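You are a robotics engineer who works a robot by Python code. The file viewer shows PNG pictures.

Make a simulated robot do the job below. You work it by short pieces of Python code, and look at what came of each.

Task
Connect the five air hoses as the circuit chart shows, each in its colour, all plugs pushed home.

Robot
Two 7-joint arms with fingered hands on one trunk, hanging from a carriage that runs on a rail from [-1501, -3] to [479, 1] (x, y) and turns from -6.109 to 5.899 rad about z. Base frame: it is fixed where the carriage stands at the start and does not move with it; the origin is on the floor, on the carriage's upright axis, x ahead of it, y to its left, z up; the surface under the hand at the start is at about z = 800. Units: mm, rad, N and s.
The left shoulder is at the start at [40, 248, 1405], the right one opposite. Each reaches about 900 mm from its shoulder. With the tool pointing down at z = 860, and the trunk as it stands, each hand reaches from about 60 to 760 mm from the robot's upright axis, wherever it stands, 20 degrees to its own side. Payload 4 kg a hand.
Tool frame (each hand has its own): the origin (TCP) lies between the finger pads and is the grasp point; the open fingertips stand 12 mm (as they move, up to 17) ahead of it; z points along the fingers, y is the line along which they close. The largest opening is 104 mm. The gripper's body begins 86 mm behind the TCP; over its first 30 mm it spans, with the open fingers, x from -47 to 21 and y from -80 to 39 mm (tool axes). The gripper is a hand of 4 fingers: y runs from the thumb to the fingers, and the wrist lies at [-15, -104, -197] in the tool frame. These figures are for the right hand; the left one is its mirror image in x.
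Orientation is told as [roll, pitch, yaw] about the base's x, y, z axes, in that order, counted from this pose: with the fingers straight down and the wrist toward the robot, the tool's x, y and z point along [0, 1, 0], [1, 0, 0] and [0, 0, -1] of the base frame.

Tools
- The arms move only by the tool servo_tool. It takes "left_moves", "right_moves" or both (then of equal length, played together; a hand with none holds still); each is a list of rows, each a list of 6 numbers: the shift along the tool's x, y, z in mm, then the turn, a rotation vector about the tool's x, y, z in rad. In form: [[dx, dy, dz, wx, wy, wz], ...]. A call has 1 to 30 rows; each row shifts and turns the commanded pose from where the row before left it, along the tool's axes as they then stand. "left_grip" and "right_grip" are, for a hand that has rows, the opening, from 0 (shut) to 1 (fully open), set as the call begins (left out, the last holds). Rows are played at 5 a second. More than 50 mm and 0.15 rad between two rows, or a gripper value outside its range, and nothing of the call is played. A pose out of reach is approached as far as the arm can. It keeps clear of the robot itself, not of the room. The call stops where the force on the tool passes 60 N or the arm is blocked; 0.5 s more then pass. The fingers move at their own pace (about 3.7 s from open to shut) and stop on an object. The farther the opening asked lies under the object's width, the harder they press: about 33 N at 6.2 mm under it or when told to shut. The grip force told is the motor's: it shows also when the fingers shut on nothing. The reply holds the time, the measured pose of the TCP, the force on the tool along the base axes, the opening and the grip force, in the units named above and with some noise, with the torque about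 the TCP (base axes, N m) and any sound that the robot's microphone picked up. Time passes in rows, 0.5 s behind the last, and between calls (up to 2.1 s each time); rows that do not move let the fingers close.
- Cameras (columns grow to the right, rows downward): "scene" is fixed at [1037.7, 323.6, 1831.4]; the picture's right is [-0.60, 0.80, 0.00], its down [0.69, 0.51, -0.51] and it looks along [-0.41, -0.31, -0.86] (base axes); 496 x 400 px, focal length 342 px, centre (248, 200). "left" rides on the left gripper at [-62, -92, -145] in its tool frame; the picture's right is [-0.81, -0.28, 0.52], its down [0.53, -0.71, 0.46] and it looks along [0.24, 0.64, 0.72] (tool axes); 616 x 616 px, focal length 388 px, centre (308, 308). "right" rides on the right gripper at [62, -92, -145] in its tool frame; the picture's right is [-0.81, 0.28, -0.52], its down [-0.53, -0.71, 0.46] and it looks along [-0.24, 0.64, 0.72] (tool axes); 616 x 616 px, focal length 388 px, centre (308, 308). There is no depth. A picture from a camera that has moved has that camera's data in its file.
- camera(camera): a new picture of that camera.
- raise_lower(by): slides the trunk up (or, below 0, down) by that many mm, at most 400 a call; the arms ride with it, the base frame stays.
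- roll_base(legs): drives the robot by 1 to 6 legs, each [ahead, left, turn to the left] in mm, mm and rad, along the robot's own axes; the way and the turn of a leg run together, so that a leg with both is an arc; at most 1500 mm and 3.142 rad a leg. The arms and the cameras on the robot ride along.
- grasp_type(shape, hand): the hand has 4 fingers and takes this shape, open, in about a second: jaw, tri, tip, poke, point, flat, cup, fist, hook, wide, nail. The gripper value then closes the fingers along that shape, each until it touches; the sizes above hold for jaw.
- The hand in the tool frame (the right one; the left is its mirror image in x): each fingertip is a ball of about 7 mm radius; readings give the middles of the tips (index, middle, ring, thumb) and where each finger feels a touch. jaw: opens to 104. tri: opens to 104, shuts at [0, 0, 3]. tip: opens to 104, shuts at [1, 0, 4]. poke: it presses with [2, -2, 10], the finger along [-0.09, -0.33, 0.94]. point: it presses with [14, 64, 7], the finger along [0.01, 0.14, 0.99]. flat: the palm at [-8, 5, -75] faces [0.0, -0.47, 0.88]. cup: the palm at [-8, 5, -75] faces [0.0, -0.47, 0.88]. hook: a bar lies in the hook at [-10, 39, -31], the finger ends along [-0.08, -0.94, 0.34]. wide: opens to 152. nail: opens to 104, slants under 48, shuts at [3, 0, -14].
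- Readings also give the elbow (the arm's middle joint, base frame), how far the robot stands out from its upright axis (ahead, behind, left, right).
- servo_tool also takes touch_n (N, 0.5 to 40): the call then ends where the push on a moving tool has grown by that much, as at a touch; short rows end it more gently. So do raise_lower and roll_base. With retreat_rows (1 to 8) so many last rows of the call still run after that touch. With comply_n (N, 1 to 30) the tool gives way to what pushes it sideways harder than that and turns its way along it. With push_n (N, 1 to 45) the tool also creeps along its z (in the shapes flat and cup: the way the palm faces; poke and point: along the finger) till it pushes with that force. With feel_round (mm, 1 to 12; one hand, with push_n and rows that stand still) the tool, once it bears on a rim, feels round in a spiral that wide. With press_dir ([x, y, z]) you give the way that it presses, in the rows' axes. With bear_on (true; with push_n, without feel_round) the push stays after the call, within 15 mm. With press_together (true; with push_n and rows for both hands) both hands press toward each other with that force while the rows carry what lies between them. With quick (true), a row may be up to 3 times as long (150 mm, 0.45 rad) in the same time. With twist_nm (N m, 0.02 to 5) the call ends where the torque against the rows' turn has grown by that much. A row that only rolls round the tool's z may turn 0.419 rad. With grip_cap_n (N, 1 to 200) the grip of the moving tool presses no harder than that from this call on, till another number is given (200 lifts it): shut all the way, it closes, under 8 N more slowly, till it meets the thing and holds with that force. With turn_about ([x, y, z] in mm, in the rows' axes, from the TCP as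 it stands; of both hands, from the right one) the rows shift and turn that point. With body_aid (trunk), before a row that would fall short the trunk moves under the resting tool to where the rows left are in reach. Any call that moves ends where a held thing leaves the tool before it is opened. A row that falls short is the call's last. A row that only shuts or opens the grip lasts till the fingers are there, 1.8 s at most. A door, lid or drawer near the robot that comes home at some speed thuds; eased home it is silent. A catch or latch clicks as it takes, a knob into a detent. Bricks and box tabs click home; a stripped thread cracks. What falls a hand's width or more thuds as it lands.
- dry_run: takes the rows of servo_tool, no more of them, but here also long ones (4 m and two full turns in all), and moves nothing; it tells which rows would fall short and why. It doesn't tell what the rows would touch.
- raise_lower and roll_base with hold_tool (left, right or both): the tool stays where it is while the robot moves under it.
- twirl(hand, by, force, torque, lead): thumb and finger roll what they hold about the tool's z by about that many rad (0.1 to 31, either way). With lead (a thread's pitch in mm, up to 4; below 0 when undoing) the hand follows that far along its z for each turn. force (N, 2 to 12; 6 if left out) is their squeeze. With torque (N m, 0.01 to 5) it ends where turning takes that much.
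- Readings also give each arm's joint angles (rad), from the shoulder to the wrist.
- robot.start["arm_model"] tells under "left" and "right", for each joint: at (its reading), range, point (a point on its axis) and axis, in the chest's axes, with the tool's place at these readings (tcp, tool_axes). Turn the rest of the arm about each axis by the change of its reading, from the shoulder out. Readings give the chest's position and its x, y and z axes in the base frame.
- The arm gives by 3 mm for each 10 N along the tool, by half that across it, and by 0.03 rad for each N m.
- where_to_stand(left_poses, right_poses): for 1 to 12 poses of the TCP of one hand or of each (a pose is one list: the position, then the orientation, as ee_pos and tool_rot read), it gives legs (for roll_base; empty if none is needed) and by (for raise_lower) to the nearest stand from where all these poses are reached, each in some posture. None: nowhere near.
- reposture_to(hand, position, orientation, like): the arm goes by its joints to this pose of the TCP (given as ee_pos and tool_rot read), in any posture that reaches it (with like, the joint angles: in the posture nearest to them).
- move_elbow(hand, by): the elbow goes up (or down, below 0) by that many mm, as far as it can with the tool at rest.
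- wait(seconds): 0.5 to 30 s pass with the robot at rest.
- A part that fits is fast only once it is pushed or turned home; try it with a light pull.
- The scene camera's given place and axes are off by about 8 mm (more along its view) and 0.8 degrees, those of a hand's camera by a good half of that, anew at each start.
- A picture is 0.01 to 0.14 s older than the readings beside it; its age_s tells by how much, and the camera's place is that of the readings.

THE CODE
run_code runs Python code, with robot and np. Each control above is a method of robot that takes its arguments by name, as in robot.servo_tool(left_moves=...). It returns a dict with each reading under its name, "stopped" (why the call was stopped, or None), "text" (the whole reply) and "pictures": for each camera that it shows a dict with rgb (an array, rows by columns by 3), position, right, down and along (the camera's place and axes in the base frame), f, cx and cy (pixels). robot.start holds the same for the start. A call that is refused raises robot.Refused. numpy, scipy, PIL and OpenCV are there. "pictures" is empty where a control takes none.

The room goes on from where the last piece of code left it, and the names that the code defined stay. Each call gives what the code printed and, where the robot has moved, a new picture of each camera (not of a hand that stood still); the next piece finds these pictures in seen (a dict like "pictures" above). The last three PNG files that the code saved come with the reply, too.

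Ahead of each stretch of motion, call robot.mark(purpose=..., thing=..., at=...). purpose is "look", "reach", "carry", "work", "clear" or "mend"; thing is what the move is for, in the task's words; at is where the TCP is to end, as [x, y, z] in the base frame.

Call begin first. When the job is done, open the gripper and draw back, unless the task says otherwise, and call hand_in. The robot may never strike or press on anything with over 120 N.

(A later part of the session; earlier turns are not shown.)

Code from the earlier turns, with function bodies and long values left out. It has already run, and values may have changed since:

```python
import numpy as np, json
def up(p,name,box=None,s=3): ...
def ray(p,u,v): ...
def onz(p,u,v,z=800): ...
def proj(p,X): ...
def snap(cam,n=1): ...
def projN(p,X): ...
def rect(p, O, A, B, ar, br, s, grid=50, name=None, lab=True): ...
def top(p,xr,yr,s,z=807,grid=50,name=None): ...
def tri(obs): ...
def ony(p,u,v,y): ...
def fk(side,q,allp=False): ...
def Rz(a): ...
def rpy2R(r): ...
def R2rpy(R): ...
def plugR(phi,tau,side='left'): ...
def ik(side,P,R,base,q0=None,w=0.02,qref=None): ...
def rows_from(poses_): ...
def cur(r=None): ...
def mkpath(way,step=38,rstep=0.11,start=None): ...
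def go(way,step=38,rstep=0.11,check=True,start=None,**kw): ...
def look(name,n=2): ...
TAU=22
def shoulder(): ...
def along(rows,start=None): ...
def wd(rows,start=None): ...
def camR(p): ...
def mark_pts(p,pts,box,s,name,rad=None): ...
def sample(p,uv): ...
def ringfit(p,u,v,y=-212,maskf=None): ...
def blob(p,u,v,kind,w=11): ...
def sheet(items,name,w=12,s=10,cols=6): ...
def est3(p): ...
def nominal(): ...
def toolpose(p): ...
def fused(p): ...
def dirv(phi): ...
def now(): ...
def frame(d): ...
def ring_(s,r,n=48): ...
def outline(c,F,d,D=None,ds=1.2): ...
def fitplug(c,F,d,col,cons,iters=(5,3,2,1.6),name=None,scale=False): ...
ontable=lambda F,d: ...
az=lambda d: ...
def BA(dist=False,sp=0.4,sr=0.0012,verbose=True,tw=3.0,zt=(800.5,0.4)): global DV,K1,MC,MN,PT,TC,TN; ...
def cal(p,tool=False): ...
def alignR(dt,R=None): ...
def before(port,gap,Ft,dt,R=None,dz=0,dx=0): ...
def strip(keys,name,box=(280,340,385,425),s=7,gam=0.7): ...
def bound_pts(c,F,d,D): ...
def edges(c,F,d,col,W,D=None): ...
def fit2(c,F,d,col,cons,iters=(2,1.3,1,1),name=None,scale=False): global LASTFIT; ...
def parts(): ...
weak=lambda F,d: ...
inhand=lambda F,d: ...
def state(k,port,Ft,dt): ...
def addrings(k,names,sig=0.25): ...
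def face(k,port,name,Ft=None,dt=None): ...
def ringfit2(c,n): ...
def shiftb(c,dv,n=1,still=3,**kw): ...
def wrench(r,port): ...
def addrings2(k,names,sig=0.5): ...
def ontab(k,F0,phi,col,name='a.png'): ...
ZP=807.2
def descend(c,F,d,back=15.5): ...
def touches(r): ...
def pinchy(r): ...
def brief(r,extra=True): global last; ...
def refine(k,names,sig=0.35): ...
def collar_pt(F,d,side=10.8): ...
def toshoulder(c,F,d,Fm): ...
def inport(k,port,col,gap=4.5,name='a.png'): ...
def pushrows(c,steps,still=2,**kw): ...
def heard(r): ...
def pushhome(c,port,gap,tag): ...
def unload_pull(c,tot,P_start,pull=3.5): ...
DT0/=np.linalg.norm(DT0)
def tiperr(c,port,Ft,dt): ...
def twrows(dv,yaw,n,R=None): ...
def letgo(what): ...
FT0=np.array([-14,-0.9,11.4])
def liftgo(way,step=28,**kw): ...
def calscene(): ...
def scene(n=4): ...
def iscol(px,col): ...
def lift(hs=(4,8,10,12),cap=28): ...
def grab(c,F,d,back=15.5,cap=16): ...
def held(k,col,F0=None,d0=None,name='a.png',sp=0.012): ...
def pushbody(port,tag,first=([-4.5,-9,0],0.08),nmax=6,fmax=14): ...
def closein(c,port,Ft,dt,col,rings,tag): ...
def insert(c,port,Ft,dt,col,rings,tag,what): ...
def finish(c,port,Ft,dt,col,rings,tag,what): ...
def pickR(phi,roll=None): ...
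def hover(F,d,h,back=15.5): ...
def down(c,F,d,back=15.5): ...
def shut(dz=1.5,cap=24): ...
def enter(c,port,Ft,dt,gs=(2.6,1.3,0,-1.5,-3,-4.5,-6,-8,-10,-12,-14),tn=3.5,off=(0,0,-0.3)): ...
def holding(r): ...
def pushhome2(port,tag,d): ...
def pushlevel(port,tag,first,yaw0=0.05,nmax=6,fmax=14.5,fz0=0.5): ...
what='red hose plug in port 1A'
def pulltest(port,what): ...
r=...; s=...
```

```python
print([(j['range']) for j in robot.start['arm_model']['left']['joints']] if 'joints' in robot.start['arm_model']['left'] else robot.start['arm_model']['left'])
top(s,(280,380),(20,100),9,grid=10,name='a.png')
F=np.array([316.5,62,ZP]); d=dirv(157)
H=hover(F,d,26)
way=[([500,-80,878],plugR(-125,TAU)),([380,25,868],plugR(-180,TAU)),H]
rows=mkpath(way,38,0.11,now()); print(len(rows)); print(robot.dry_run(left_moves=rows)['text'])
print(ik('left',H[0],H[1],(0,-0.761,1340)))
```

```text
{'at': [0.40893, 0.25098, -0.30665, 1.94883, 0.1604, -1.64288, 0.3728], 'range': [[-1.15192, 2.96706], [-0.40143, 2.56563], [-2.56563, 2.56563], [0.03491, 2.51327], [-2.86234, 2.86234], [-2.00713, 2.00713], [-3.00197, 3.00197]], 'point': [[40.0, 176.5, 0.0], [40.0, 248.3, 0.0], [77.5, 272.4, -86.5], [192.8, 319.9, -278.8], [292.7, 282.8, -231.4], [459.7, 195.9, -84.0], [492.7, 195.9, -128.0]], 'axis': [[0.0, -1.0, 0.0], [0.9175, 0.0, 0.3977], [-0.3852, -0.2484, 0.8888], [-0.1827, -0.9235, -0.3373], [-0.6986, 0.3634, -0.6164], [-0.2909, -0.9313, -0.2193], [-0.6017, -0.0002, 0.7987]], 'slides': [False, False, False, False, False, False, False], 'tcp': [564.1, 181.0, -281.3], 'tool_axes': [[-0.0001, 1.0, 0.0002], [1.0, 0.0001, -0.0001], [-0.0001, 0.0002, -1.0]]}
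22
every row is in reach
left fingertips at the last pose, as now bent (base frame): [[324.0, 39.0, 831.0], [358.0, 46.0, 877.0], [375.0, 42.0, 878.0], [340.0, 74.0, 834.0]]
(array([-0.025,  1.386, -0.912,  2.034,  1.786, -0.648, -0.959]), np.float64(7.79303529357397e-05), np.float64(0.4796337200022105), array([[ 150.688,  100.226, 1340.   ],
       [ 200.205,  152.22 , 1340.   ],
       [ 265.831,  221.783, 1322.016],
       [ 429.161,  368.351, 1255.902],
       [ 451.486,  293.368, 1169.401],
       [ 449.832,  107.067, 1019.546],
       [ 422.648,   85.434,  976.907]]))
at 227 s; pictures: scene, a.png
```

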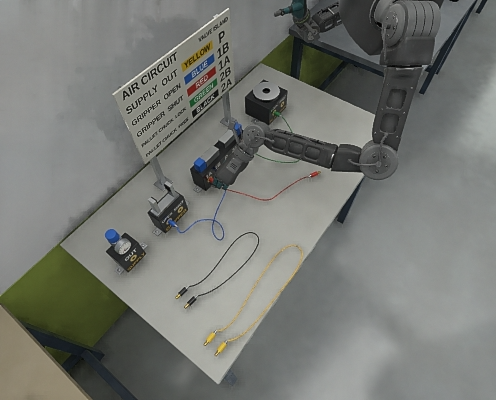

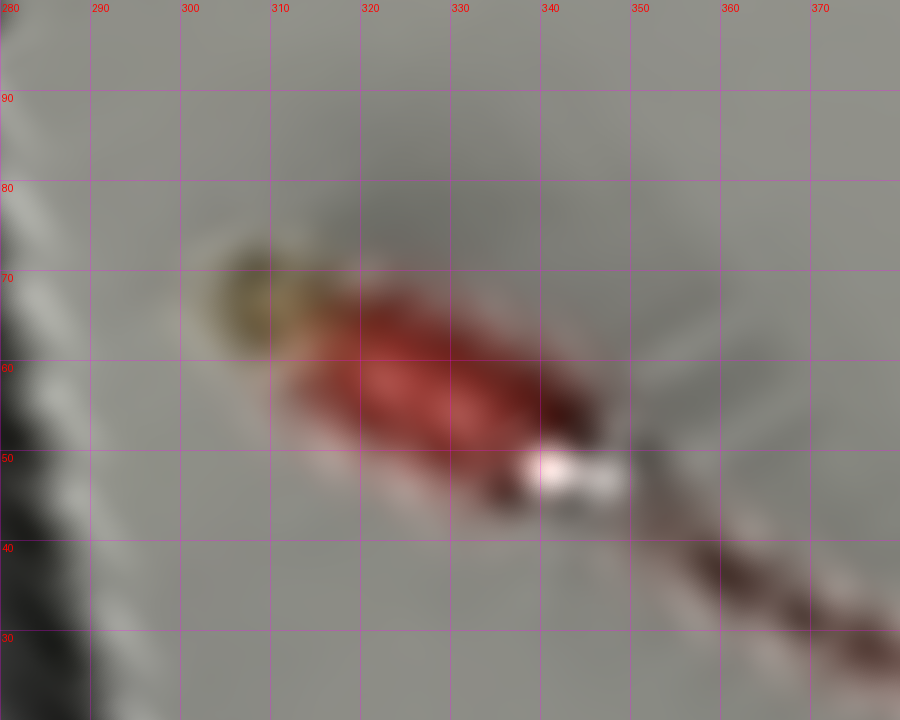

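```python
F=np.array([316,61.5,ZP]); d=dirv(154); H=hover(F,d,24); way[-1]=H
robot.mark(purpose="reach",thing="second plug of the red hose",at=hover(F,d,0)[0].tolist())
r=go(way,start=now())
p=look('r20',3); c,F,d=ontab('r20',F[:2],az(d),'red')
```

```text
t 232.7  pos [332.8, 54.2, 833.6] F [0.1, -0.5, -0.4] open 22.1 grip 0.2 tips [-0.8, 18.6, 3.9] [-0.3, -20.7, 1.8] 
r20 [318.154  60.547 807.2  ] 152.0 {'n': 121, 'med': 0.09, 'scale': 0.999, 'bias': 0.15, 'dv': 0.032}
at 233 s; pictures: scene, left, a.png
```

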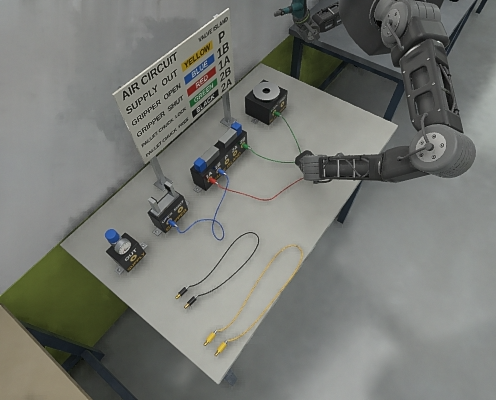

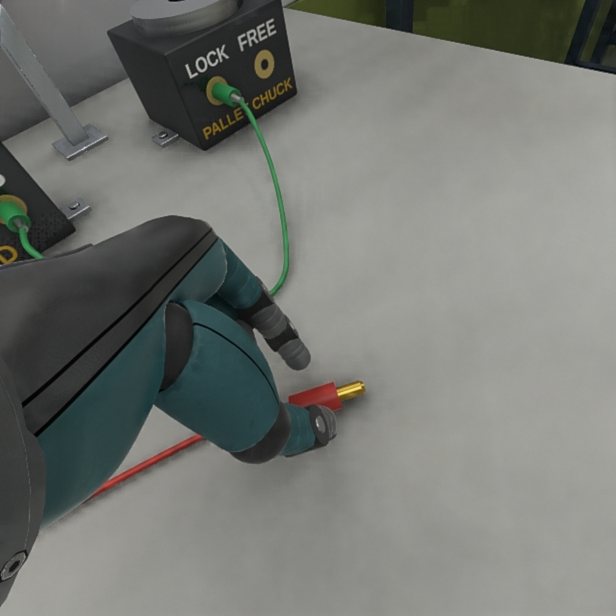

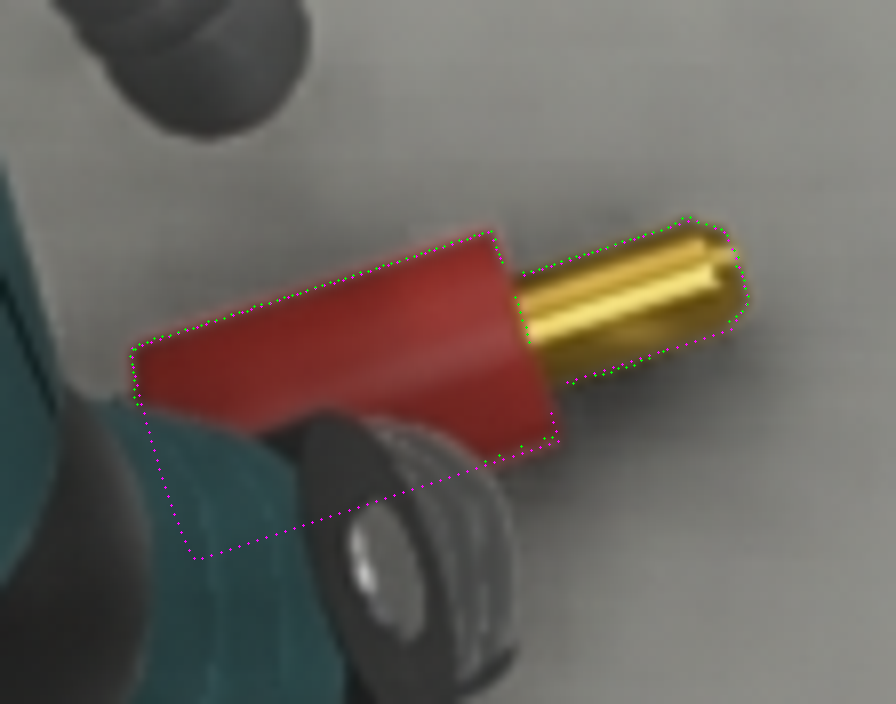

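```python
ROLL=1.5
def pick(c,F,d,col,tag,back=16.5):
    r=down(c,F,d,back); assert r['left_ee_pos'][2]<815
    r=shut(2.4,24); t=r['left_fingertips']
    if abs(t[0][0]-t[3][0])>4 or not holding(r): print('poor pinch'); return None
    r=lift(cap=12); look(tag,3)
    if not holding(r): print('lost'); return None
    return held(tag,col)
Ft,dt=pick(c,F,d,'red','r21')
```

```text
t 234.7 STOP stopped in row 7 (left hand): the force on the tool changed by as much as was asked; the commanded pose now li pos [335.6, 50.5, 812.2] F [0.1, -0.3, 1.8] open 21.8 grip 0.0 tips [-0.8, 18.6, 3.9] [-0.3, -20.7, 1.8] left_touch: [[5.3, 19.0, 11.3], -, -, -]
t 236.8  pos [334.5, 51.4, 812.1] F [-0.5, 0.8, 4.6] open 9.7 grip 24.6 tips [-0.8, 11.2, 3.6] [1.2, -10.5, 1.6] left_mean force: [-0.41, 0.06, 3.49] | left_touch: [[-1.2, 8.5, 4.2], -, -, [0.5, -6.2, 4.2]]
t 238.1  pos [332.9, 51.2, 844.3] F [0.5, -0.3, -0.2] open 9.3 grip 5.7 tips [-0.7, 11.9, 3.7] [-1.0, -13.5, 2.8] left_touch: [[-0.8, 7.9, 3.8], -, -, [-0.1, -7.0, 4.2]]
r21 Ft [-15.383   0.123  11.99 ] dt [-0.926  0.036  0.376] mid [-1.031 -0.439  6.163] pitch 22.1 n 148 med 0.08 y0 -0.17 scale at y0 1.005 bnd (7, -0.13)
at 238 s; pictures: scene, left, a.png
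```

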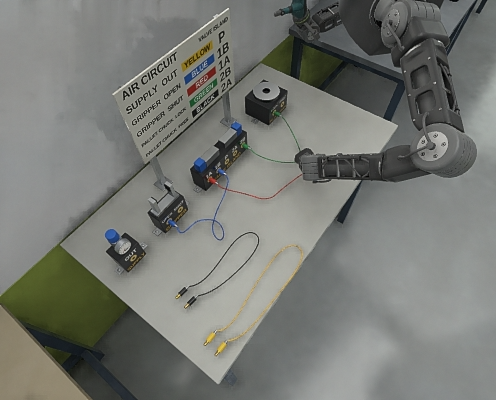

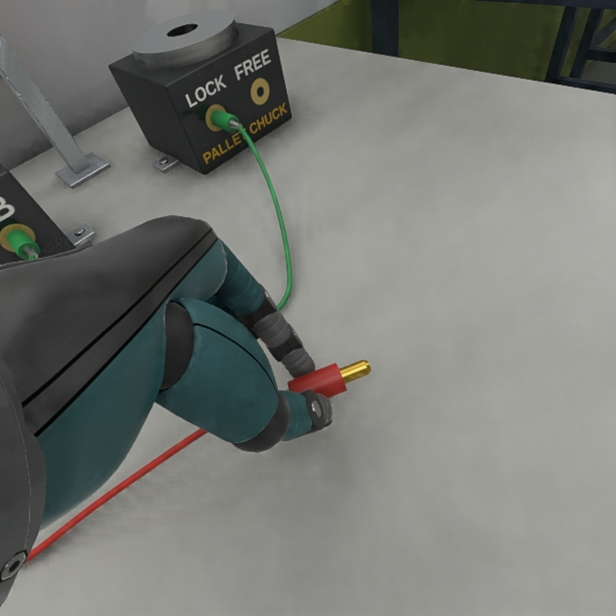

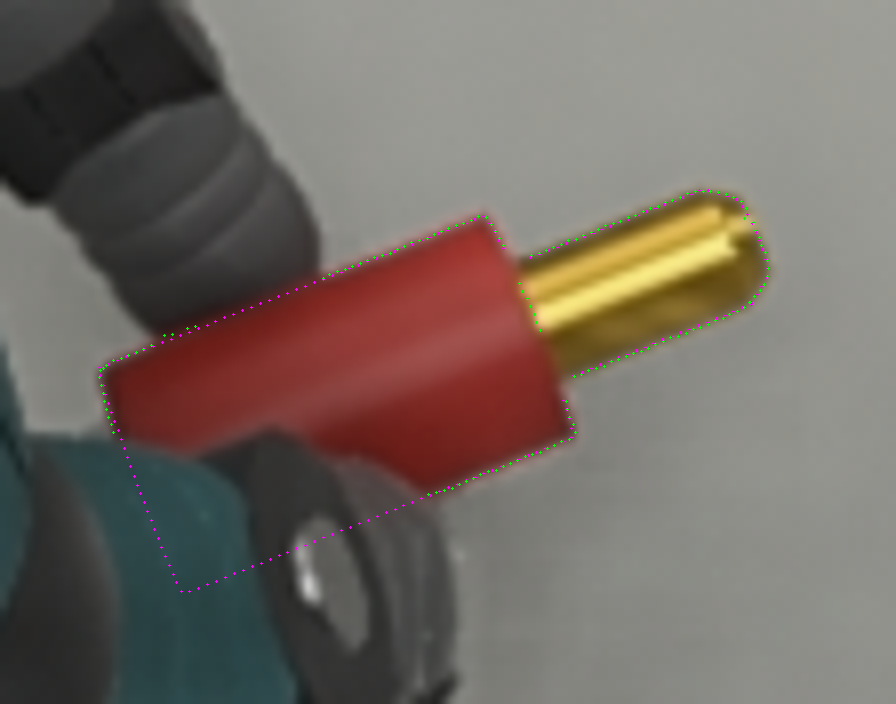

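```python
port='SHUT'; B=before(PT[port],16,Ft,dt)
robot.mark(purpose="carry",thing="red hose plug to gripper port SHUT",at=B[0].tolist())
r=go([([430,15,862],plugR(-178,TAU)),([600,-55,868],plugR(-125,TAU)),([720,-130,858],plugR(-95,TAU)),B],step=28,start=now())
p=look('r22',3); refine('r22',['SHUT']); Ft,dt=held('r22','red',Ft,dt); c=state('r22',port,Ft,dt)
```

```text
t 243.3  pos [739.7, -169.6, 848.8] F [0.1, 0.7, -0.8] open 10.2 grip 5.5 tips [-0.7, 11.9, 3.7] [0.4, -12.9, 3.1] left_touch: [[-0.9, 7.2, 3.2], -, -, [-0.3, -7.2, 4.2]]
  rings SHUT[-1.5  0.3] dv [-0.179 -0.645  0.081]
r22 Ft [-15.351  -0.693  12.074] dt [-0.924 -0.022  0.381] mid [-1.022 -0.357  6.173] pitch 22.4 n 117 med 0.1 y0 -0.25 scale at y0 1.003 bnd (7, -0.09)
  tip-port [-0.693 14.939 -1.24 ] front-port [ 0.234 30.01  -1.141] dir [-0.061 -0.998 -0.007]
at 243 s; pictures: scene, left, a.png
```

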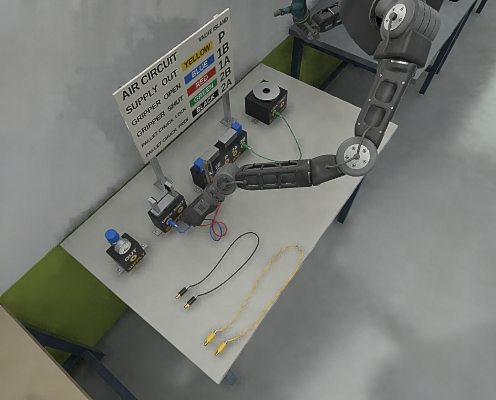

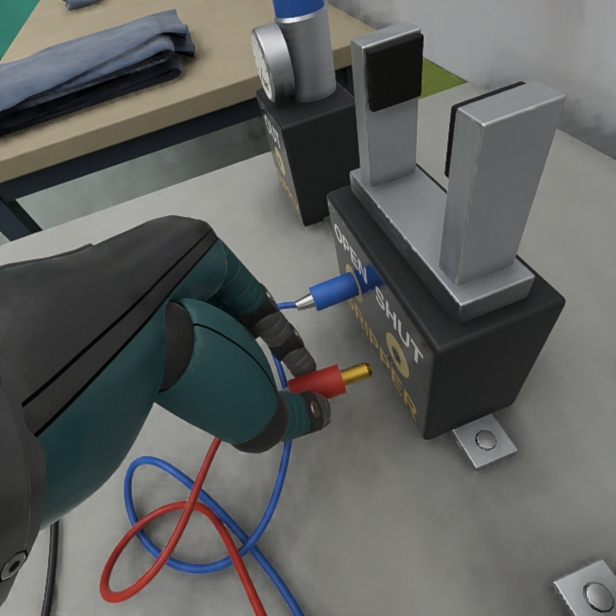

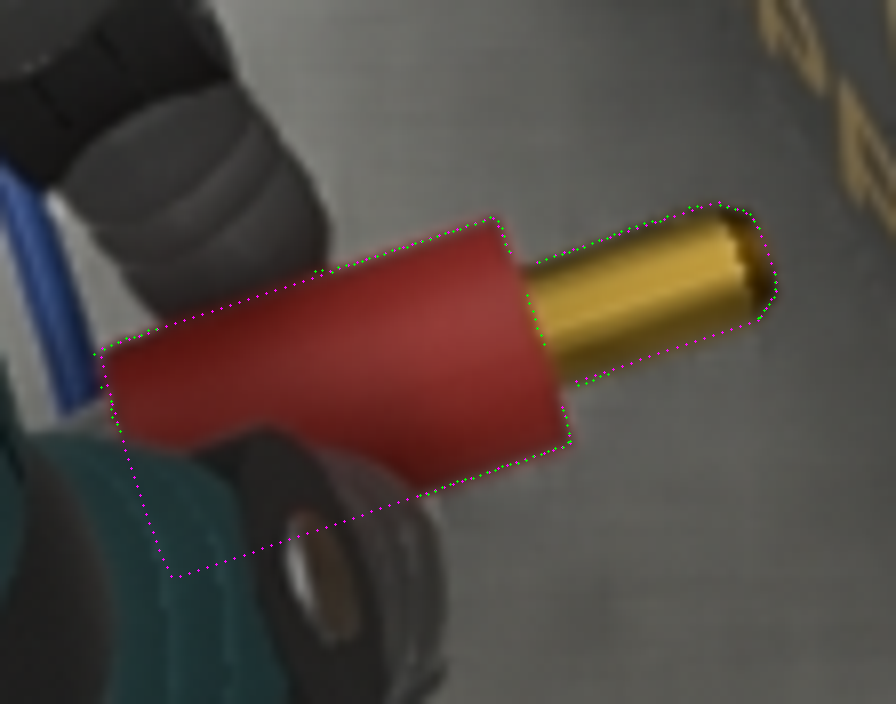

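```python
def approach_enter(c,port,Ft,dt,col,rings,tag,what):
    robot.mark(purpose="work",thing=what,at=before(PT[port],-15,Ft,dt)[0].tolist())
    c,Ft,dt=closein(c,port,Ft,dt,col,rings+[port],tag+'a')
    if np.abs(tiperr(c,port,Ft,dt)[[0,2]]).max()>2.4 or not holding(last): return c,Ft,dt
    r=enter(c,port,Ft,dt,off=(0,0,0)); look(tag+'b',3); refine(tag+'b',rings); Ft,dt=held(tag+'b',col,Ft,dt,name='c.png'); c=state(tag+'b',port,Ft,dt)
    return c,Ft,dt
c,Ft,dt=approach_enter(c,port,Ft,dt,'red',['OUT'],'r23','red hose plug into gripper port SHUT')
```

```text
t 244.4  pos [737.8, -180.3, 849.2] F [-0.1, -0.3, -0.7] open 10.2 grip 5.4 tips [-0.7, 11.9, 3.7] [0.4, -12.9, 3.1] left_touch: [[-1.8, 6.6, 3.7], -, -, [-0.1, -7.3, 4.4]]
  rings OUT[0.2 0.3] SHUT[1.3 2. ] dv [1.102 0.151 0.063]
r23a Ft [-15.338  -0.78   11.9  ] dt [-0.923 -0.019  0.384] mid [-1.028 -0.492  5.951] pitch 22.6 n 114 med 0.15 y0 -0.43 scale at y0 1.002 bnd (7, -0.17)
  tip-port [ 0.567  3.986 -0.484] front-port [ 0.449 19.085 -0.408] dir [ 0.008 -1.    -0.005]
t 246.8 STOP stopped in row 10 (left hand): the force on the tool changed by as much as was asked; the commanded pose now l pos [738.2, -189.8, 850.6] F [-0.3, 1.1, -0.1] open 10.2 grip 10.8 tips [-0.6, 10.7, 4.2] [-0.4, -11.7, 2.7] left_touch: [[0.5, 6.6, 4.0], -, -, [-0.3, -7.2, 3.5]]
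  rings OUT[0. 0.] dv [0.012 0.013 0.02 ]
r23b Ft [-14.992  -0.936  11.739] dt [-0.927 -0.021  0.375] mid [-0.628 -0.607  5.925] pitch 22.0 n 86 med 0.13 y0 -0.4 scale at y0 1.01 bnd (7, -0.08)
  tip-port [-0.774 -5.033  0.965] front-port [-0.702 10.065  0.73 ] dir [-0.005 -1.     0.016]
at 247 s; pictures: scene, left, b.png, c.png
```

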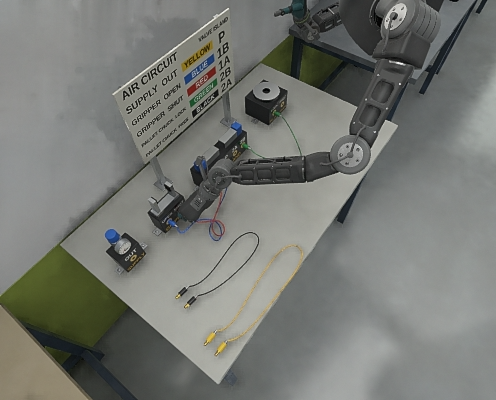

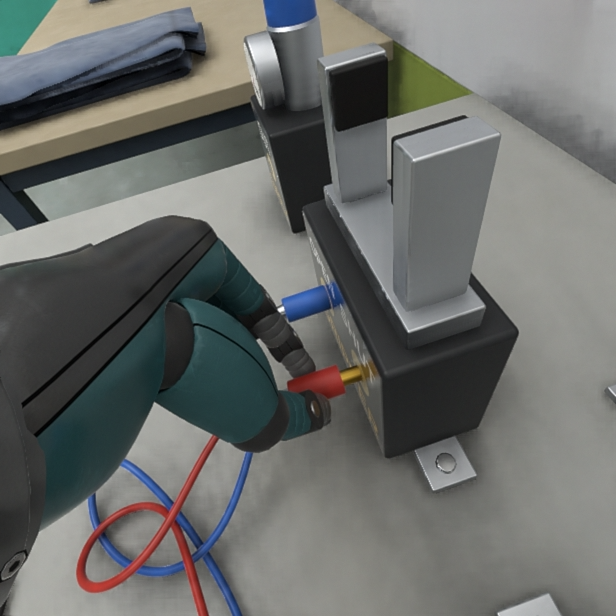

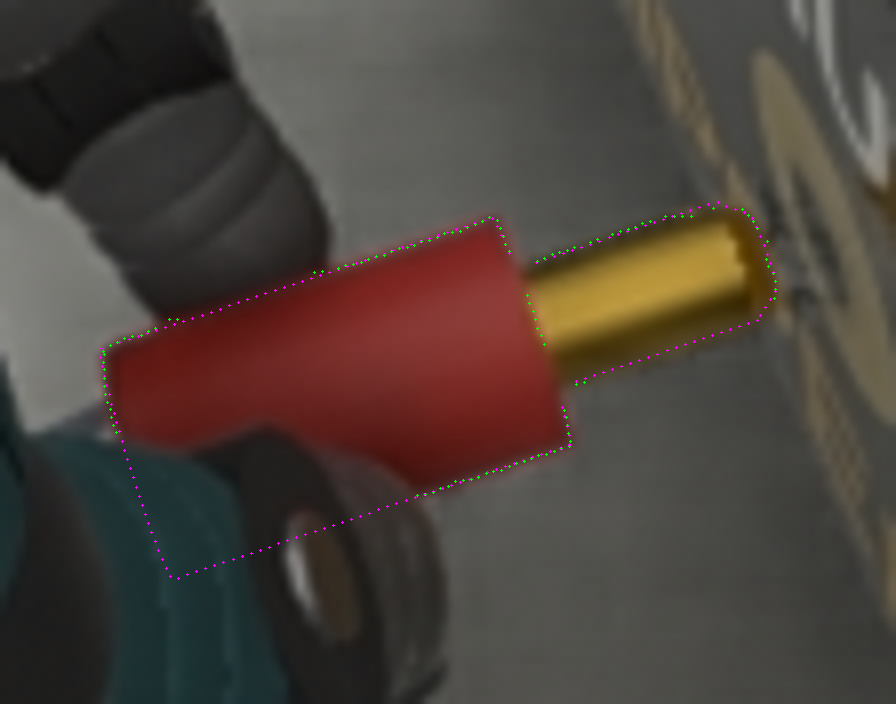

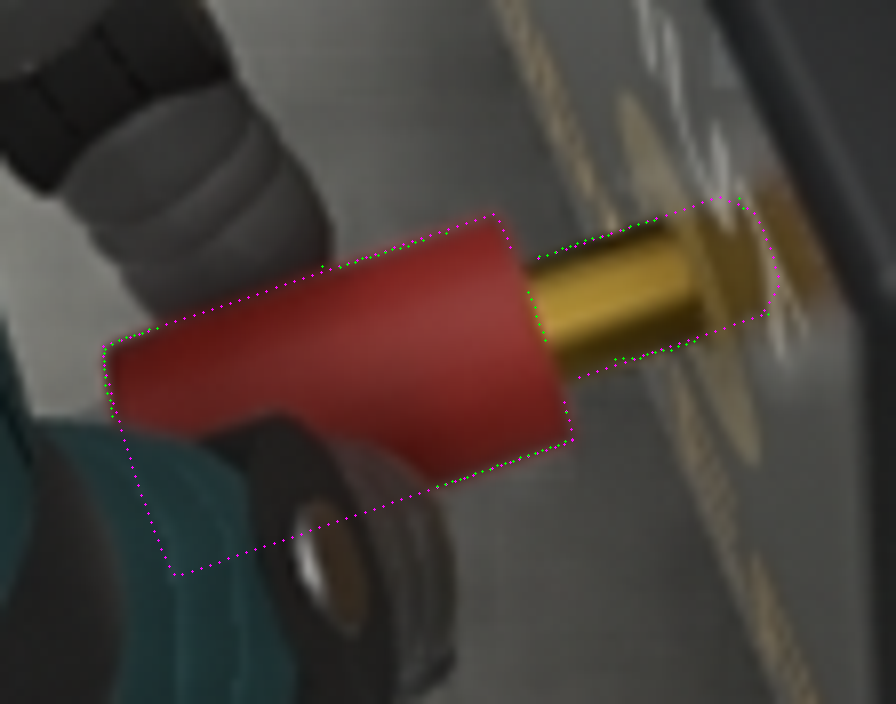

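```python
def pushhome2(port,tag,d):
    yaw=float(np.clip(0.1-last['left_tool_rot'][2],0.04,0.12)); dx=-2.8+np.clip(28*d[0],-2,1)
    r=brief(robot.servo_tool(left_moves=twrows([dx/2,-6,0.5],yaw/2,3),left_grip=0,grip_cap_n=19)); Fm,M=wrench(r,port)
    if not holding(r) or heard(r): return r
    r,tot=pushlevel(port,tag,[dx/2,-6,np.clip(0.9+0.6*(Fm[2]-0.8),0,2)],yaw/2,fz0=1.0)
    return r
r=pushhome2(port,'r24',c['R']@dt); print(heard(r))
```

```text
t 247.9  pos [736.4, -193.9, 849.8] F [0.0, 3.8, 0.1] open 10.2 grip 18.8 tips [-0.6, 10.7, 4.2] [-0.4, -11.7, 2.7] left_touch: [[-0.1, 6.8, 4.7], -, -, [1.3, -6.4, 3.9]]
    F [0.  3.8 0.1] M about hole [-0.008  0.01   0.024]
t 249.1  pos [736.3, -196.2, 851.1] F [0.5, 7.4, 0.8] open 8.0 grip 33.3 tips [-1.1, 11.8, 3.6] [1.7, -8.6, 2.0] left_touch: [[0.2, 9.1, 4.9], -, -, [1.7, -4.7, 3.8]]
    F [0.5 7.4 0.8] M about hole [-0.038 -0.015  0.004]
t 249.8  pos [735.8, -198.0, 850.9] F [0.1, 11.4, 1.0] open 7.9 grip 32.6 tips [-1.1, 11.8, 3.6] [1.7, -8.6, 2.0] left_touch: [[-0.4, 9.1, 4.7], -, -, [2.2, -5.0, 2.3]]
    F [ 0.1 11.4  1. ] M about hole [-0.069  0.033 -0.047]
t 250.4  pos [737.4, -197.4, 851.1] F [-1.1, 13.3, 0.9] open 7.9 grip 33.1 tips [-1.1, 11.8, 3.6] [1.7, -8.6, 2.0] left_touch: [[0.6, 9.2, 4.9], -, -, [1.8, -4.5, 3.7]]
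    F [-1.1 13.3  0.9] M about hole [-0.026  0.023  0.052]
t 251.3  pos [734.9, -201.8, 852.2] F [0.2, 10.7, 1.8] open 7.9 grip 32.6 tips [-1.1, 11.8, 3.6] [1.7, -8.6, 2.0] left_touch: [[0.3, 9.5, 4.6], -, -, [1.9, -5.4, 3.1]] | heard: snap
    F [ 0.2 10.7  1.8] M about hole [0.035 0.027 0.003]
total [ -1.603 -14.4     1.53    0.045]
True
at 251 s; pictures: scene, left, a.png
```

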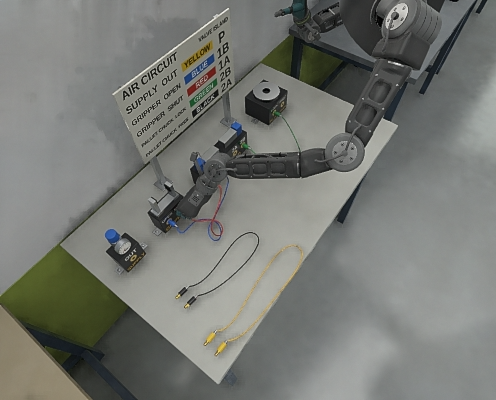

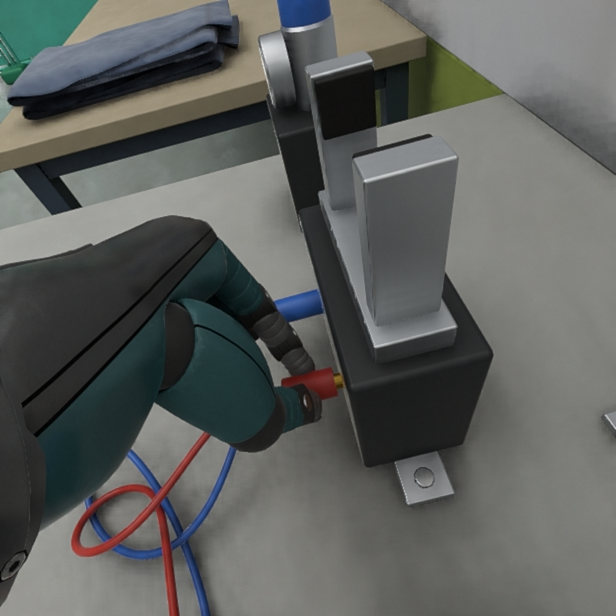

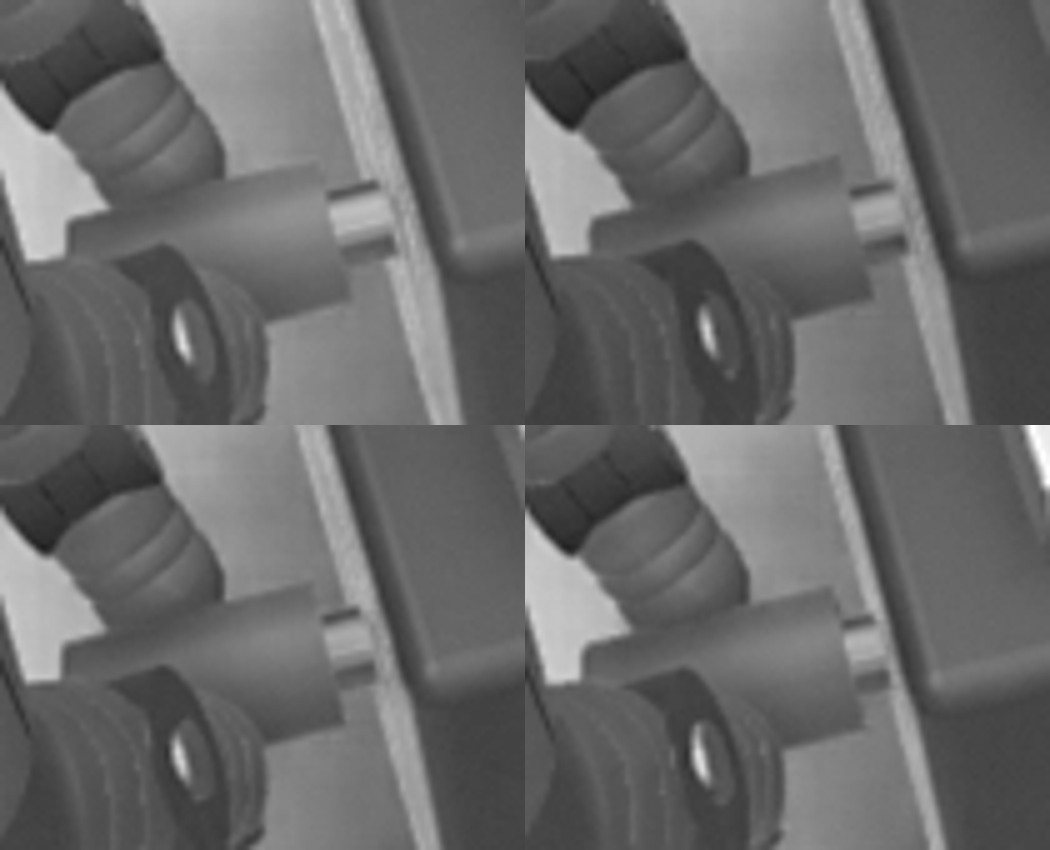

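```python
def pulltest(port,what):
    Fm=np.array(last['left_contact_force']); robot.mark(purpose="work",thing=what+", seat and light pull to check",at=(np.array(last['left_ee_pos'])+[0,2,0]).tolist())
    dy=Fm[1]*0.8+7
    return brief(robot.servo_tool(left_moves=twrows([0,-1.5,0.2],0,1)+twrows([1.5,dy,-0.15*dy+0.3*Fm[2]],-0.03,4)+[[0]*6]*2))
what='red hose plug in gripper port SHUT'
r=pulltest(port,what)
if r['left_mean force'][1]<-2.5:
    r=letgo(what); p=look('r25',3); refine('r25',['OUT']); inport('r25','SHUT','red',gap=0.3)
    s=scene(); top(s,(580,1060),(-260,210),2.4,grid=50,name='b.png')
```

```text
t 252.9  pos [734.7, -200.1, 851.9] F [-0.7, -2.7, 0.6] open 7.8 grip 33.3 tips [-1.1, 11.8, 3.6] [-1.4, -10.1, 1.8] left_mean force: [-0.01, -2.95, -0.29] | left_touch: [[0.2, 7.3, 4.6], -, -, [-0.7, -5.6, 3.1]]
t 254.6  pos [736.3, -174.6, 874.8] F [-0.4, -0.1, 0.0] open 24.3 grip 0.1 tips [-0.6, 18.1, 3.2] [0.2, -19.4, 2.4] 
  rings OUT[0.5 0.1] dv [0.101 0.248 0.117]
r25 front-port [-0.335 -0.022 -0.165] dir [ 0.027 -1.     0.013] {'n': 100, 'med': 0.1, 'scale': 1.011, 'bias': -0.22, 'dv': 0.153}
at 255 s; pictures: scene, left, a.png, b.png
```

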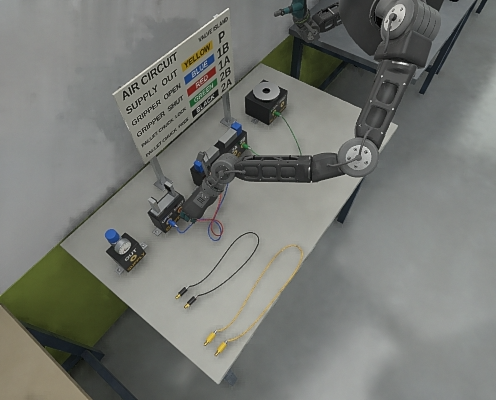

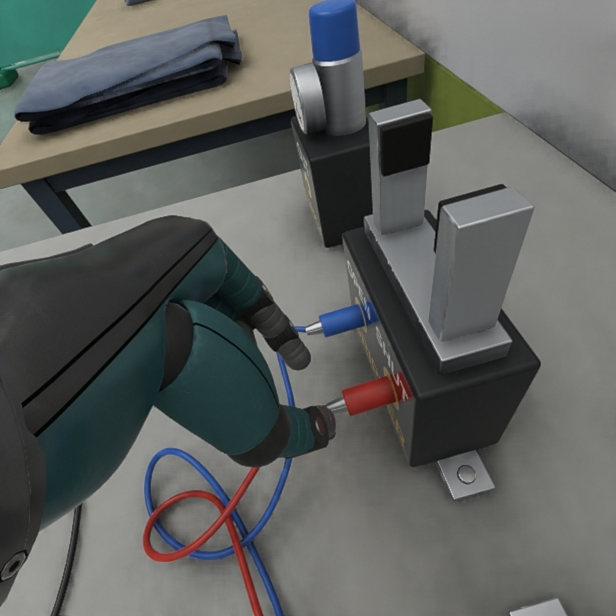

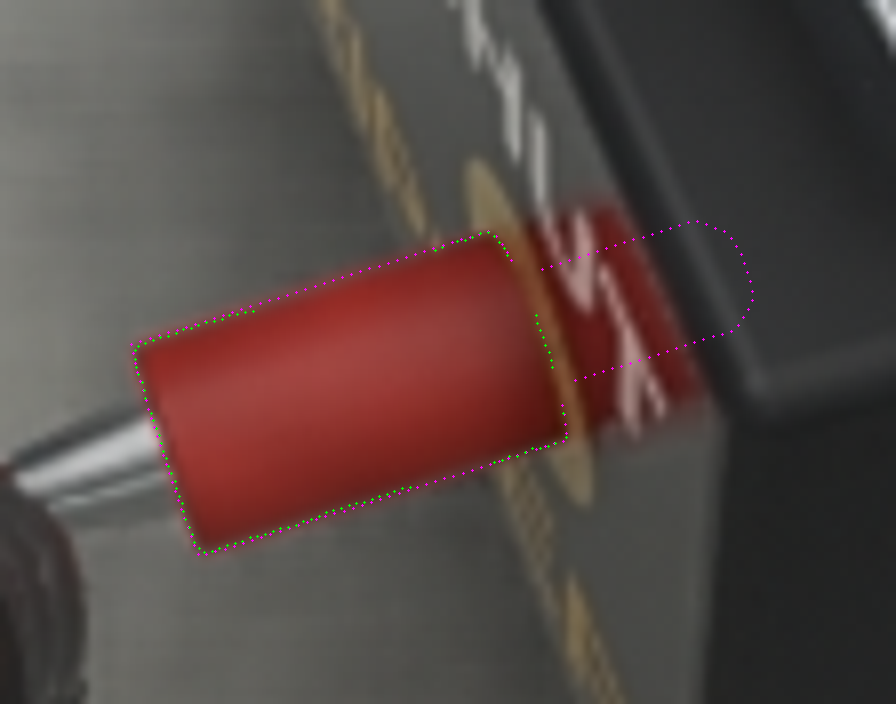

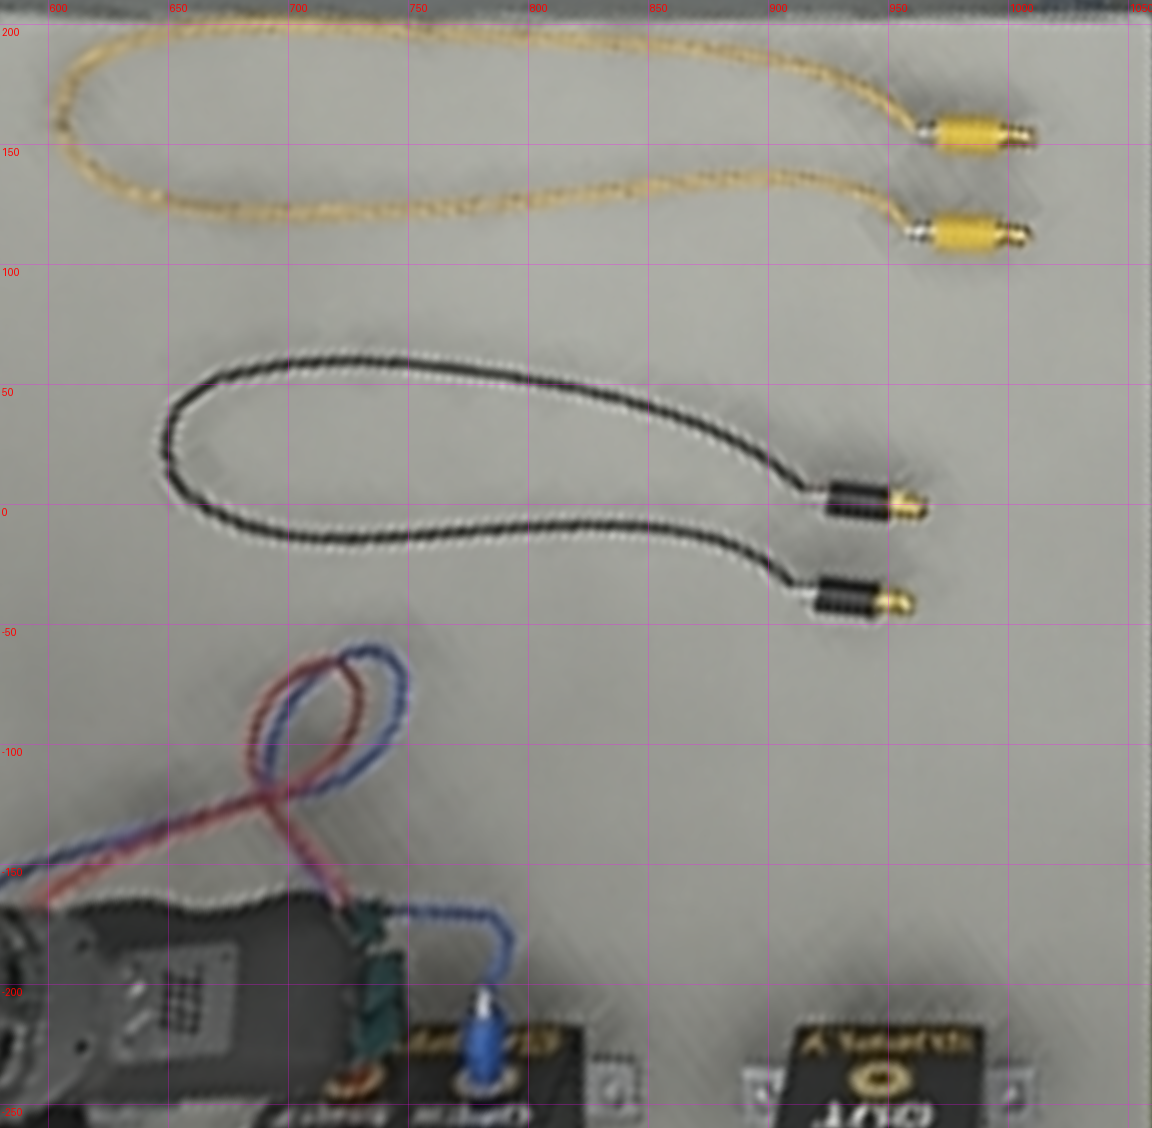

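```python
r=last; Pr=np.array(r['right_ee_pos']); Rr=rpy2R(r['right_tool_rot']); print(r['robot x, y, heading'],r['chest position'])
box=np.array([[x,y,z] for x in (-47,24) for y in (-68,74) for z in (-129,11)]+[[62+a,-92+b,-145+c_] for a in (-25,25) for b in (-25,25) for c_ in (-25,25)]+[[-15+a,-104+b,-197+c_] for a in (-45,45) for b in (-45,45) for c_ in (-45,45)])
W=Pr+box@Rr.T; W=np.vstack([W,np.array(r['right_elbow'])+[[0,0,0]]])
for h in (-0.761,-0.87,-1.0,-1.15,-1.3):
    Q=W@Rz(h+0.761).T; print(h,'right arm max x',Q[:,0].max().round(),'min y',Q[:,1].min().round(),'min z',Q[:,2].min().round(),'elbow',Q[-1].round())
q0=np.array(r['left_joint angles'])
T={'bA':hover(np.array([945,-40,ZP]),dirv(-4),0),'bB':hover(np.array([950,0,ZP]),dirv(-4),0),'yA':hover(np.array([995,112,ZP]),dirv(-1),0),'yB':hover(np.array([996,154,ZP]),dirv(-1),0)}
for n in ('OUT','P','2A','FREE'): T[n]=before(PT[n],-15,FT0,DT0,plugR(-83,TAU))
for base in [(0,-0.87,1340),(60,-0.87,1340),(130,-0.87,1340),(170,-0.87,1340),(200,-0.95,1340),(230,-1.05,1340)]:
    print(base)
    for n,(P,R) in T.items():
        q,e,m,pts=ik('left',P,R,base,q0); print('   ',n,'err %.3f margin %.2f'%(e,m),q.round(2),'wrist',pts[5].round(),'elbow',pts[3].round(),'d',np.linalg.norm(pts[5]-pts[1]).round())
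```

```text
[-2.3, 3.0, -0.761] [-0.3, -1.1, 1341.1]
-0.761 right arm max x 96.0 min y -351.0 min z 979.0 elbow [-377.  -96. 1143.]
-0.87 right arm max x 65.0 min y -358.0 min z 979.0 elbow [-385.  -54. 1143.]
-1.0 right arm max x 26.0 min y -359.0 min z 979.0 elbow [-389.   -3. 1143.]
-1.15 right arm max x -19.0 min y -354.0 min z 979.0 elbow [-385.   55. 1143.]
-1.3 right arm max x -63.0 min y -341.0 min z 979.0 elbow [-373.  112. 1143.]
(0, -0.87, 1340)
    bA err 0.428 margin 0.15 [ 0.89  0.5  -0.61  0.18  0.08 -0.81  2.46] wrist [766. -68. 995.] elbow [ 480.   35. 1174.] d 679.0
    bB err 0.385 margin 0.15 [ 0.86  0.54 -0.51  0.18  0.01 -0.81  2.42] wrist [775. -38. 994.] elbow [ 484.   49. 1174.] d 679.0
    yA err 0.542 margin 0.15 [ 0.77  0.68 -0.45  0.18  0.06 -0.66  2.37] wrist [795.  69. 992.] elbow [ 494.  101. 1173.] d 679.0
    yB err 0.528 margin 0.15 [ 0.73  0.72 -0.33  0.18 -0.01 -0.63  2.33] wrist [797. 104. 991.] elbow [ 495.  117. 1173.] d 679.0
    OUT err 0.486 margin 0.15 [ 0.96  0.48 -0.91  0.18  0.35 -0.24  1.48] wrist [ 763. -108. 1016.] elbow [ 478.   16. 1185.] d 679.0
    P err 0.000 margin 0.58 [-0.06  0.55 -0.55  1.94 -0.27 -1.31  1.86] wrist [ 374. -127. 1027.] elbow [ 341.  223. 1054.] d 435.0
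    2A err 0.001 margin 0.52 [-0.1   0.51 -0.61  1.99 -0.36 -1.38  1.9 ] wrist [ 326. -127. 1027.] elbow [ 322.  225. 1047.] d 420.0
    FREE err 0.000 margin 0.40 [-0.46 -0.   -1.01  1.87 -1.12 -1.53  2.06] wrist [  15. -127. 1027.] elbow [ 111.  212. 1043.] d 452.0
(60, -0.87, 1340)
    bA err 0.150 margin 0.15 [ 0.9   0.43 -0.48  0.19 -0.06 -1.06  2.47] wrist [ 809. -108.  994.] elbow [ 532.   16. 1173.] d 679.0
    bB err 0.102 margin 0.15 [ 0.88  0.48 -0.54  0.19  0.02 -1.06  2.44] wrist [821. -77. 993.] elbow [ 537.   31. 1173.] d 679.0
    yA err 0.200 margin 0.15 [ 0.8   0.64 -0.45  0.18  0.06 -0.89  2.36] wrist [851.  38. 992.] elbow [ 552.   86. 1173.] d 679.0
    yB err 0.178 margin 0.15 [ 0.76  0.69 -0.47  0.19  0.12 -0.87  2.32] wrist [855.  76. 991.] elbow [ 554.  104. 1172.] d 679.0
    OUT err 0.082 margin 0.15 [ 0.97  0.46 -0.85  0.19  0.67 -0.37  1.09] wrist [ 820. -123. 1023.] elbow [ 537.    9. 1187.] d 679.0
    P err 0.000 margin 0.51 [-0.2   0.38 -0.52  2.   -0.46 -1.34  1.79] wrist [ 374. -127. 1027.] elbow [ 335.  224. 1034.] d 417.0
    2A err 0.000 margin 0.48 [-0.3   0.24 -0.52  2.04 -0.62 -1.33  1.75] wrist [ 326. -127. 1027.] elbow [ 279.  223. 1028.] d 408.0
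    FREE err 0.000 margin 0.32 [-0.49 -0.08 -1.11  1.75 -1.2  -1.58  2.15] wrist [  15. -127. 1027.] elbow [ 145.  200. 1050.] d 481.0
(130, -0.87, 1340)
    bA err 0.000 margin 0.58 [ 0.62  0.17  0.43  0.71 -0.85 -1.34  2.25] wrist [ 833. -132.  990.] elbow [ 532.   16. 1098.] d 655.0
    bB err 0.000 margin 0.64 [ 0.52  0.24  0.37  0.83 -0.72 -1.36  2.21] wrist [838. -92. 990.] elbow [ 528.   49. 1083.] d 644.0
    yA err 0.000 margin 0.65 [ 0.47  0.64 -0.13  0.7  -0.08 -1.32  2.35] wrist [888.  14. 990.] elbow [ 585.  140. 1119.] d 656.0
    yB err 0.001 margin 0.67 [ 0.38  0.7  -0.09  0.76 -0.03 -1.29  2.33] wrist [889.  56. 990.] elbow [ 581.  170. 1118.] d 651.0
    OUT err 0.000 margin 0.87 [ 0.59  0.61 -0.51  0.91  0.29 -0.74  1.35] wrist [ 834. -127. 1027.] elbow [ 591.  108. 1126.] d 635.0
    P err 0.000 margin 0.47 [-0.23  0.35 -0.67  2.04 -0.59 -1.43  1.89] wrist [ 374. -127. 1027.] elbow [ 385.  226. 1031.] d 406.0
    2A err 0.001 margin 0.47 [-0.26  0.3  -0.77  2.05 -0.69 -1.48  1.94] wrist [ 326. -127. 1027.] elbow [ 365.  224. 1029.] d 405.0
    FREE err 0.000 margin 0.21 [-0.51 -0.19 -1.2   1.57 -1.27 -1.64  2.27] wrist [  15. -127. 1027.] elbow [ 186.  180. 1061.] d 522.0
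(170, -0.87, 1340)
    bA err 0.001 margin 0.50 [ 0.43  0.22  0.18  0.98 -0.59 -1.51  2.3 ] wrist [ 833. -132.  990.] elbow [ 546.   58. 1066.] d 626.0
    bB err 0.001 margin 0.44 [ 0.33  0.43 -0.06  1.07 -0.27 -1.56  2.4 ] wrist [838. -92. 990.] elbow [ 569.  121. 1071.] d 614.0
    yA err 0.001 margin 0.56 [ 0.26  0.64 -0.05  1.   -0.07 -1.44  2.39] wrist [888.  14. 990.] elbow [ 595.  180. 1095.] d 623.0
    yB err 0.001 margin 0.53 [ 0.18  0.79 -0.18  1.04  0.14 -1.4   2.47] wrist [889.  56. 990.] elbow [ 605.  222. 1118.] d 618.0
    OUT err 0.000 margin 1.04 [ 0.45  0.64 -0.47  1.13  0.21 -0.83  1.45] wrist [ 834. -127. 1027.] elbow [ 616.  138. 1110.] d 604.0
    P err 0.001 margin 0.47 [-0.25  0.31 -0.76  2.05 -0.67 -1.48  1.94] wrist [ 374. -127. 1027.] elbow [ 411.  224. 1029.] d 405.0
    2A err 0.000 margin 0.48 [-0.29  0.24 -0.83  2.03 -0.78 -1.51  1.97] wrist [ 326. -127. 1027.] elbow [ 382.  221. 1027.] d 409.0
    FREE err 0.001 margin 0.14 [-0.51 -0.26 -1.26  1.44 -1.29 -1.67  2.34] wrist [  15. -127. 1027.] elbow [ 208.  165. 1069.] d 549.0
(200, -0.95, 1340)
    bA err 0.001 margin 0.36 [ 0.22  0.37  0.05  1.21 -0.34 -1.65  2.42] wrist [ 833. -132.  990.] elbow [ 578.  103. 1052.] d 590.0
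    bB err 0.001 margin 0.37 [ 0.13  0.44  0.07  1.28 -0.26 -1.64  2.42] wrist [838. -92. 990.] elbow [ 580.  139. 1054.] d 579.0
    yA err 0.001 margin 0.43 [-0.    0.81 -0.09  1.23  0.17 -1.51  2.57] wrist [888.  14. 990.] elbow [ 632.  223. 1114.] d 589.0
    yB err 0.000 margin 0.55 [-0.05  0.55  0.35  1.25 -0.18 -1.46  2.27] wrist [889.  56. 990.] elbow [ 578.  204. 1067.] d 584.0
    OUT err 0.000 margin 1.06 [ 0.22  0.66 -0.25  1.34  0.14 -0.91  1.47] wrist [ 834. -127. 1027.] elbow [ 631.  154. 1091.] d 568.0
    P err 0.000 margin 0.44 [-0.38  0.24 -0.71  2.08 -0.79 -1.47  1.95] wrist [ 374. -127. 1027.] elbow [ 416.  223. 1034.] d 397.0
    2A err 0.000 margin 0.47 [-0.41  0.17 -0.8   2.04 -0.9  -1.5   1.99] wrist [ 326. -127. 1027.] elbow [ 389.  220. 1035.] d 406.0
    FREE err 0.001 margin 0.07 [-0.5  -0.34 -1.26  1.34 -1.29 -1.72  2.43] wrist [  15. -127. 1027.] elbow [ 238.  143. 1075.] d 568.0
(230, -1.05, 1340)
    bA err 0.002 margin 0.27 [ 0.01  0.5   0.04  1.42 -0.15 -1.74  2.56] wrist [ 833. -132.  990.] elbow [ 618.  139. 1056.] d 554.0
    bB err 0.001 margin 0.30 [-0.1   0.63  0.01  1.47  0.   -1.71  2.63] wrist [838. -92. 990.] elbow [ 634.  182. 1077.] d 543.0
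    yA err 0.001 margin 0.35 [-0.31  0.81  0.13  1.41  0.21 -1.54  2.65] wrist [888.  14. 990.] elbow [ 652.  241. 1121.] d 554.0
    yB err 0.001 margin 0.40 [-0.43  0.8   0.24  1.43  0.2  -1.48  2.6 ] wrist [889.  56. 990.] elbow [ 638.  263. 1126.] d 551.0
    OUT err 0.000 margin 0.98 [-0.01  0.79 -0.18  1.53  0.14 -0.95  1.66] wrist [ 834. -127. 1027.] elbow [ 675.  177. 1107.] d 530.0
    P err 0.000 margin 0.42 [-0.48  0.18 -0.69  2.1  -0.9  -1.48  2.  ] wrist [ 374. -127. 1027.] elbow [ 437.  220. 1043.] d 391.0
    2A err 0.000 margin 0.47 [-0.51  0.1  -0.77  2.05 -1.01 -1.5   2.04] wrist [ 326. -127. 1027.] elbow [ 405.  216. 1046.] d 405.0
    FREE err 0.002 margin 0.00 [-0.4  -0.4  -1.32  1.22 -1.16 -1.84  2.56] wrist [  16. -127. 1027.] elbow [ 280.  103. 1073.] d 589.0
at 255 s; pictures: none, as the robot has not moved
```

```python
def drive(x1,h1,**kw):
    x0=last['chest position'][0]; ax=np.array(last['chest axes']); h0=np.arctan2(ax[0][1],ax[0][0]); hm=(h0+h1)/2; L=x1-x0
    turn=float(h1-h0) if abs(h1-h0)>0.02 else 0.0
    if turn==0: hm=h0
    r=brief(robot.roll_base(legs=[[float(L*np.cos(-hm)),float(L*np.sin(-hm)),turn]],**kw)); print(r['robot x, y, heading'],r['chest position'],r['right_ee_pos'],r['right_contact_force']); return r
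F=np.array([945,-40,ZP]); d=dirv(-4)
robot.mark(purpose="reach",thing="first plug of the black hose",at=hover(F,d,0)[0].tolist())
r=drive(150,-0.87,hold_tool='left')
H=hover(F,d,24)
way=[([790,-125,885],plugR(-68,TAU)),([885,-55,868],plugR(-22,TAU)),H]
rows=mkpath(way,38,0.11,now()); print(len(rows)); print(robot.dry_run(left_moves=rows)['text'])
```

```text
t 258.3  pos [734.8, -176.5, 877.3] F [-0.1, 0.8, -0.9] open 24.3 grip 0.0 tips [-0.6, 18.1, 3.2] [0.2, -19.4, 2.4] 
[151.4, -2.2, -0.871] [149.2, 0.2, 1341.1] [167.2, -306.4, 1215.8] [0.7, -0.1, -0.6]
16
every row is in reach
left fingertips at the last pose, as now bent (base frame): [[931.0, -20.0, 830.0], [902.0, -40.0, 875.0], [884.0, -42.0, 876.0], [928.0, -59.0, 832.0]]
at 258 s; pictures: scene, right
```

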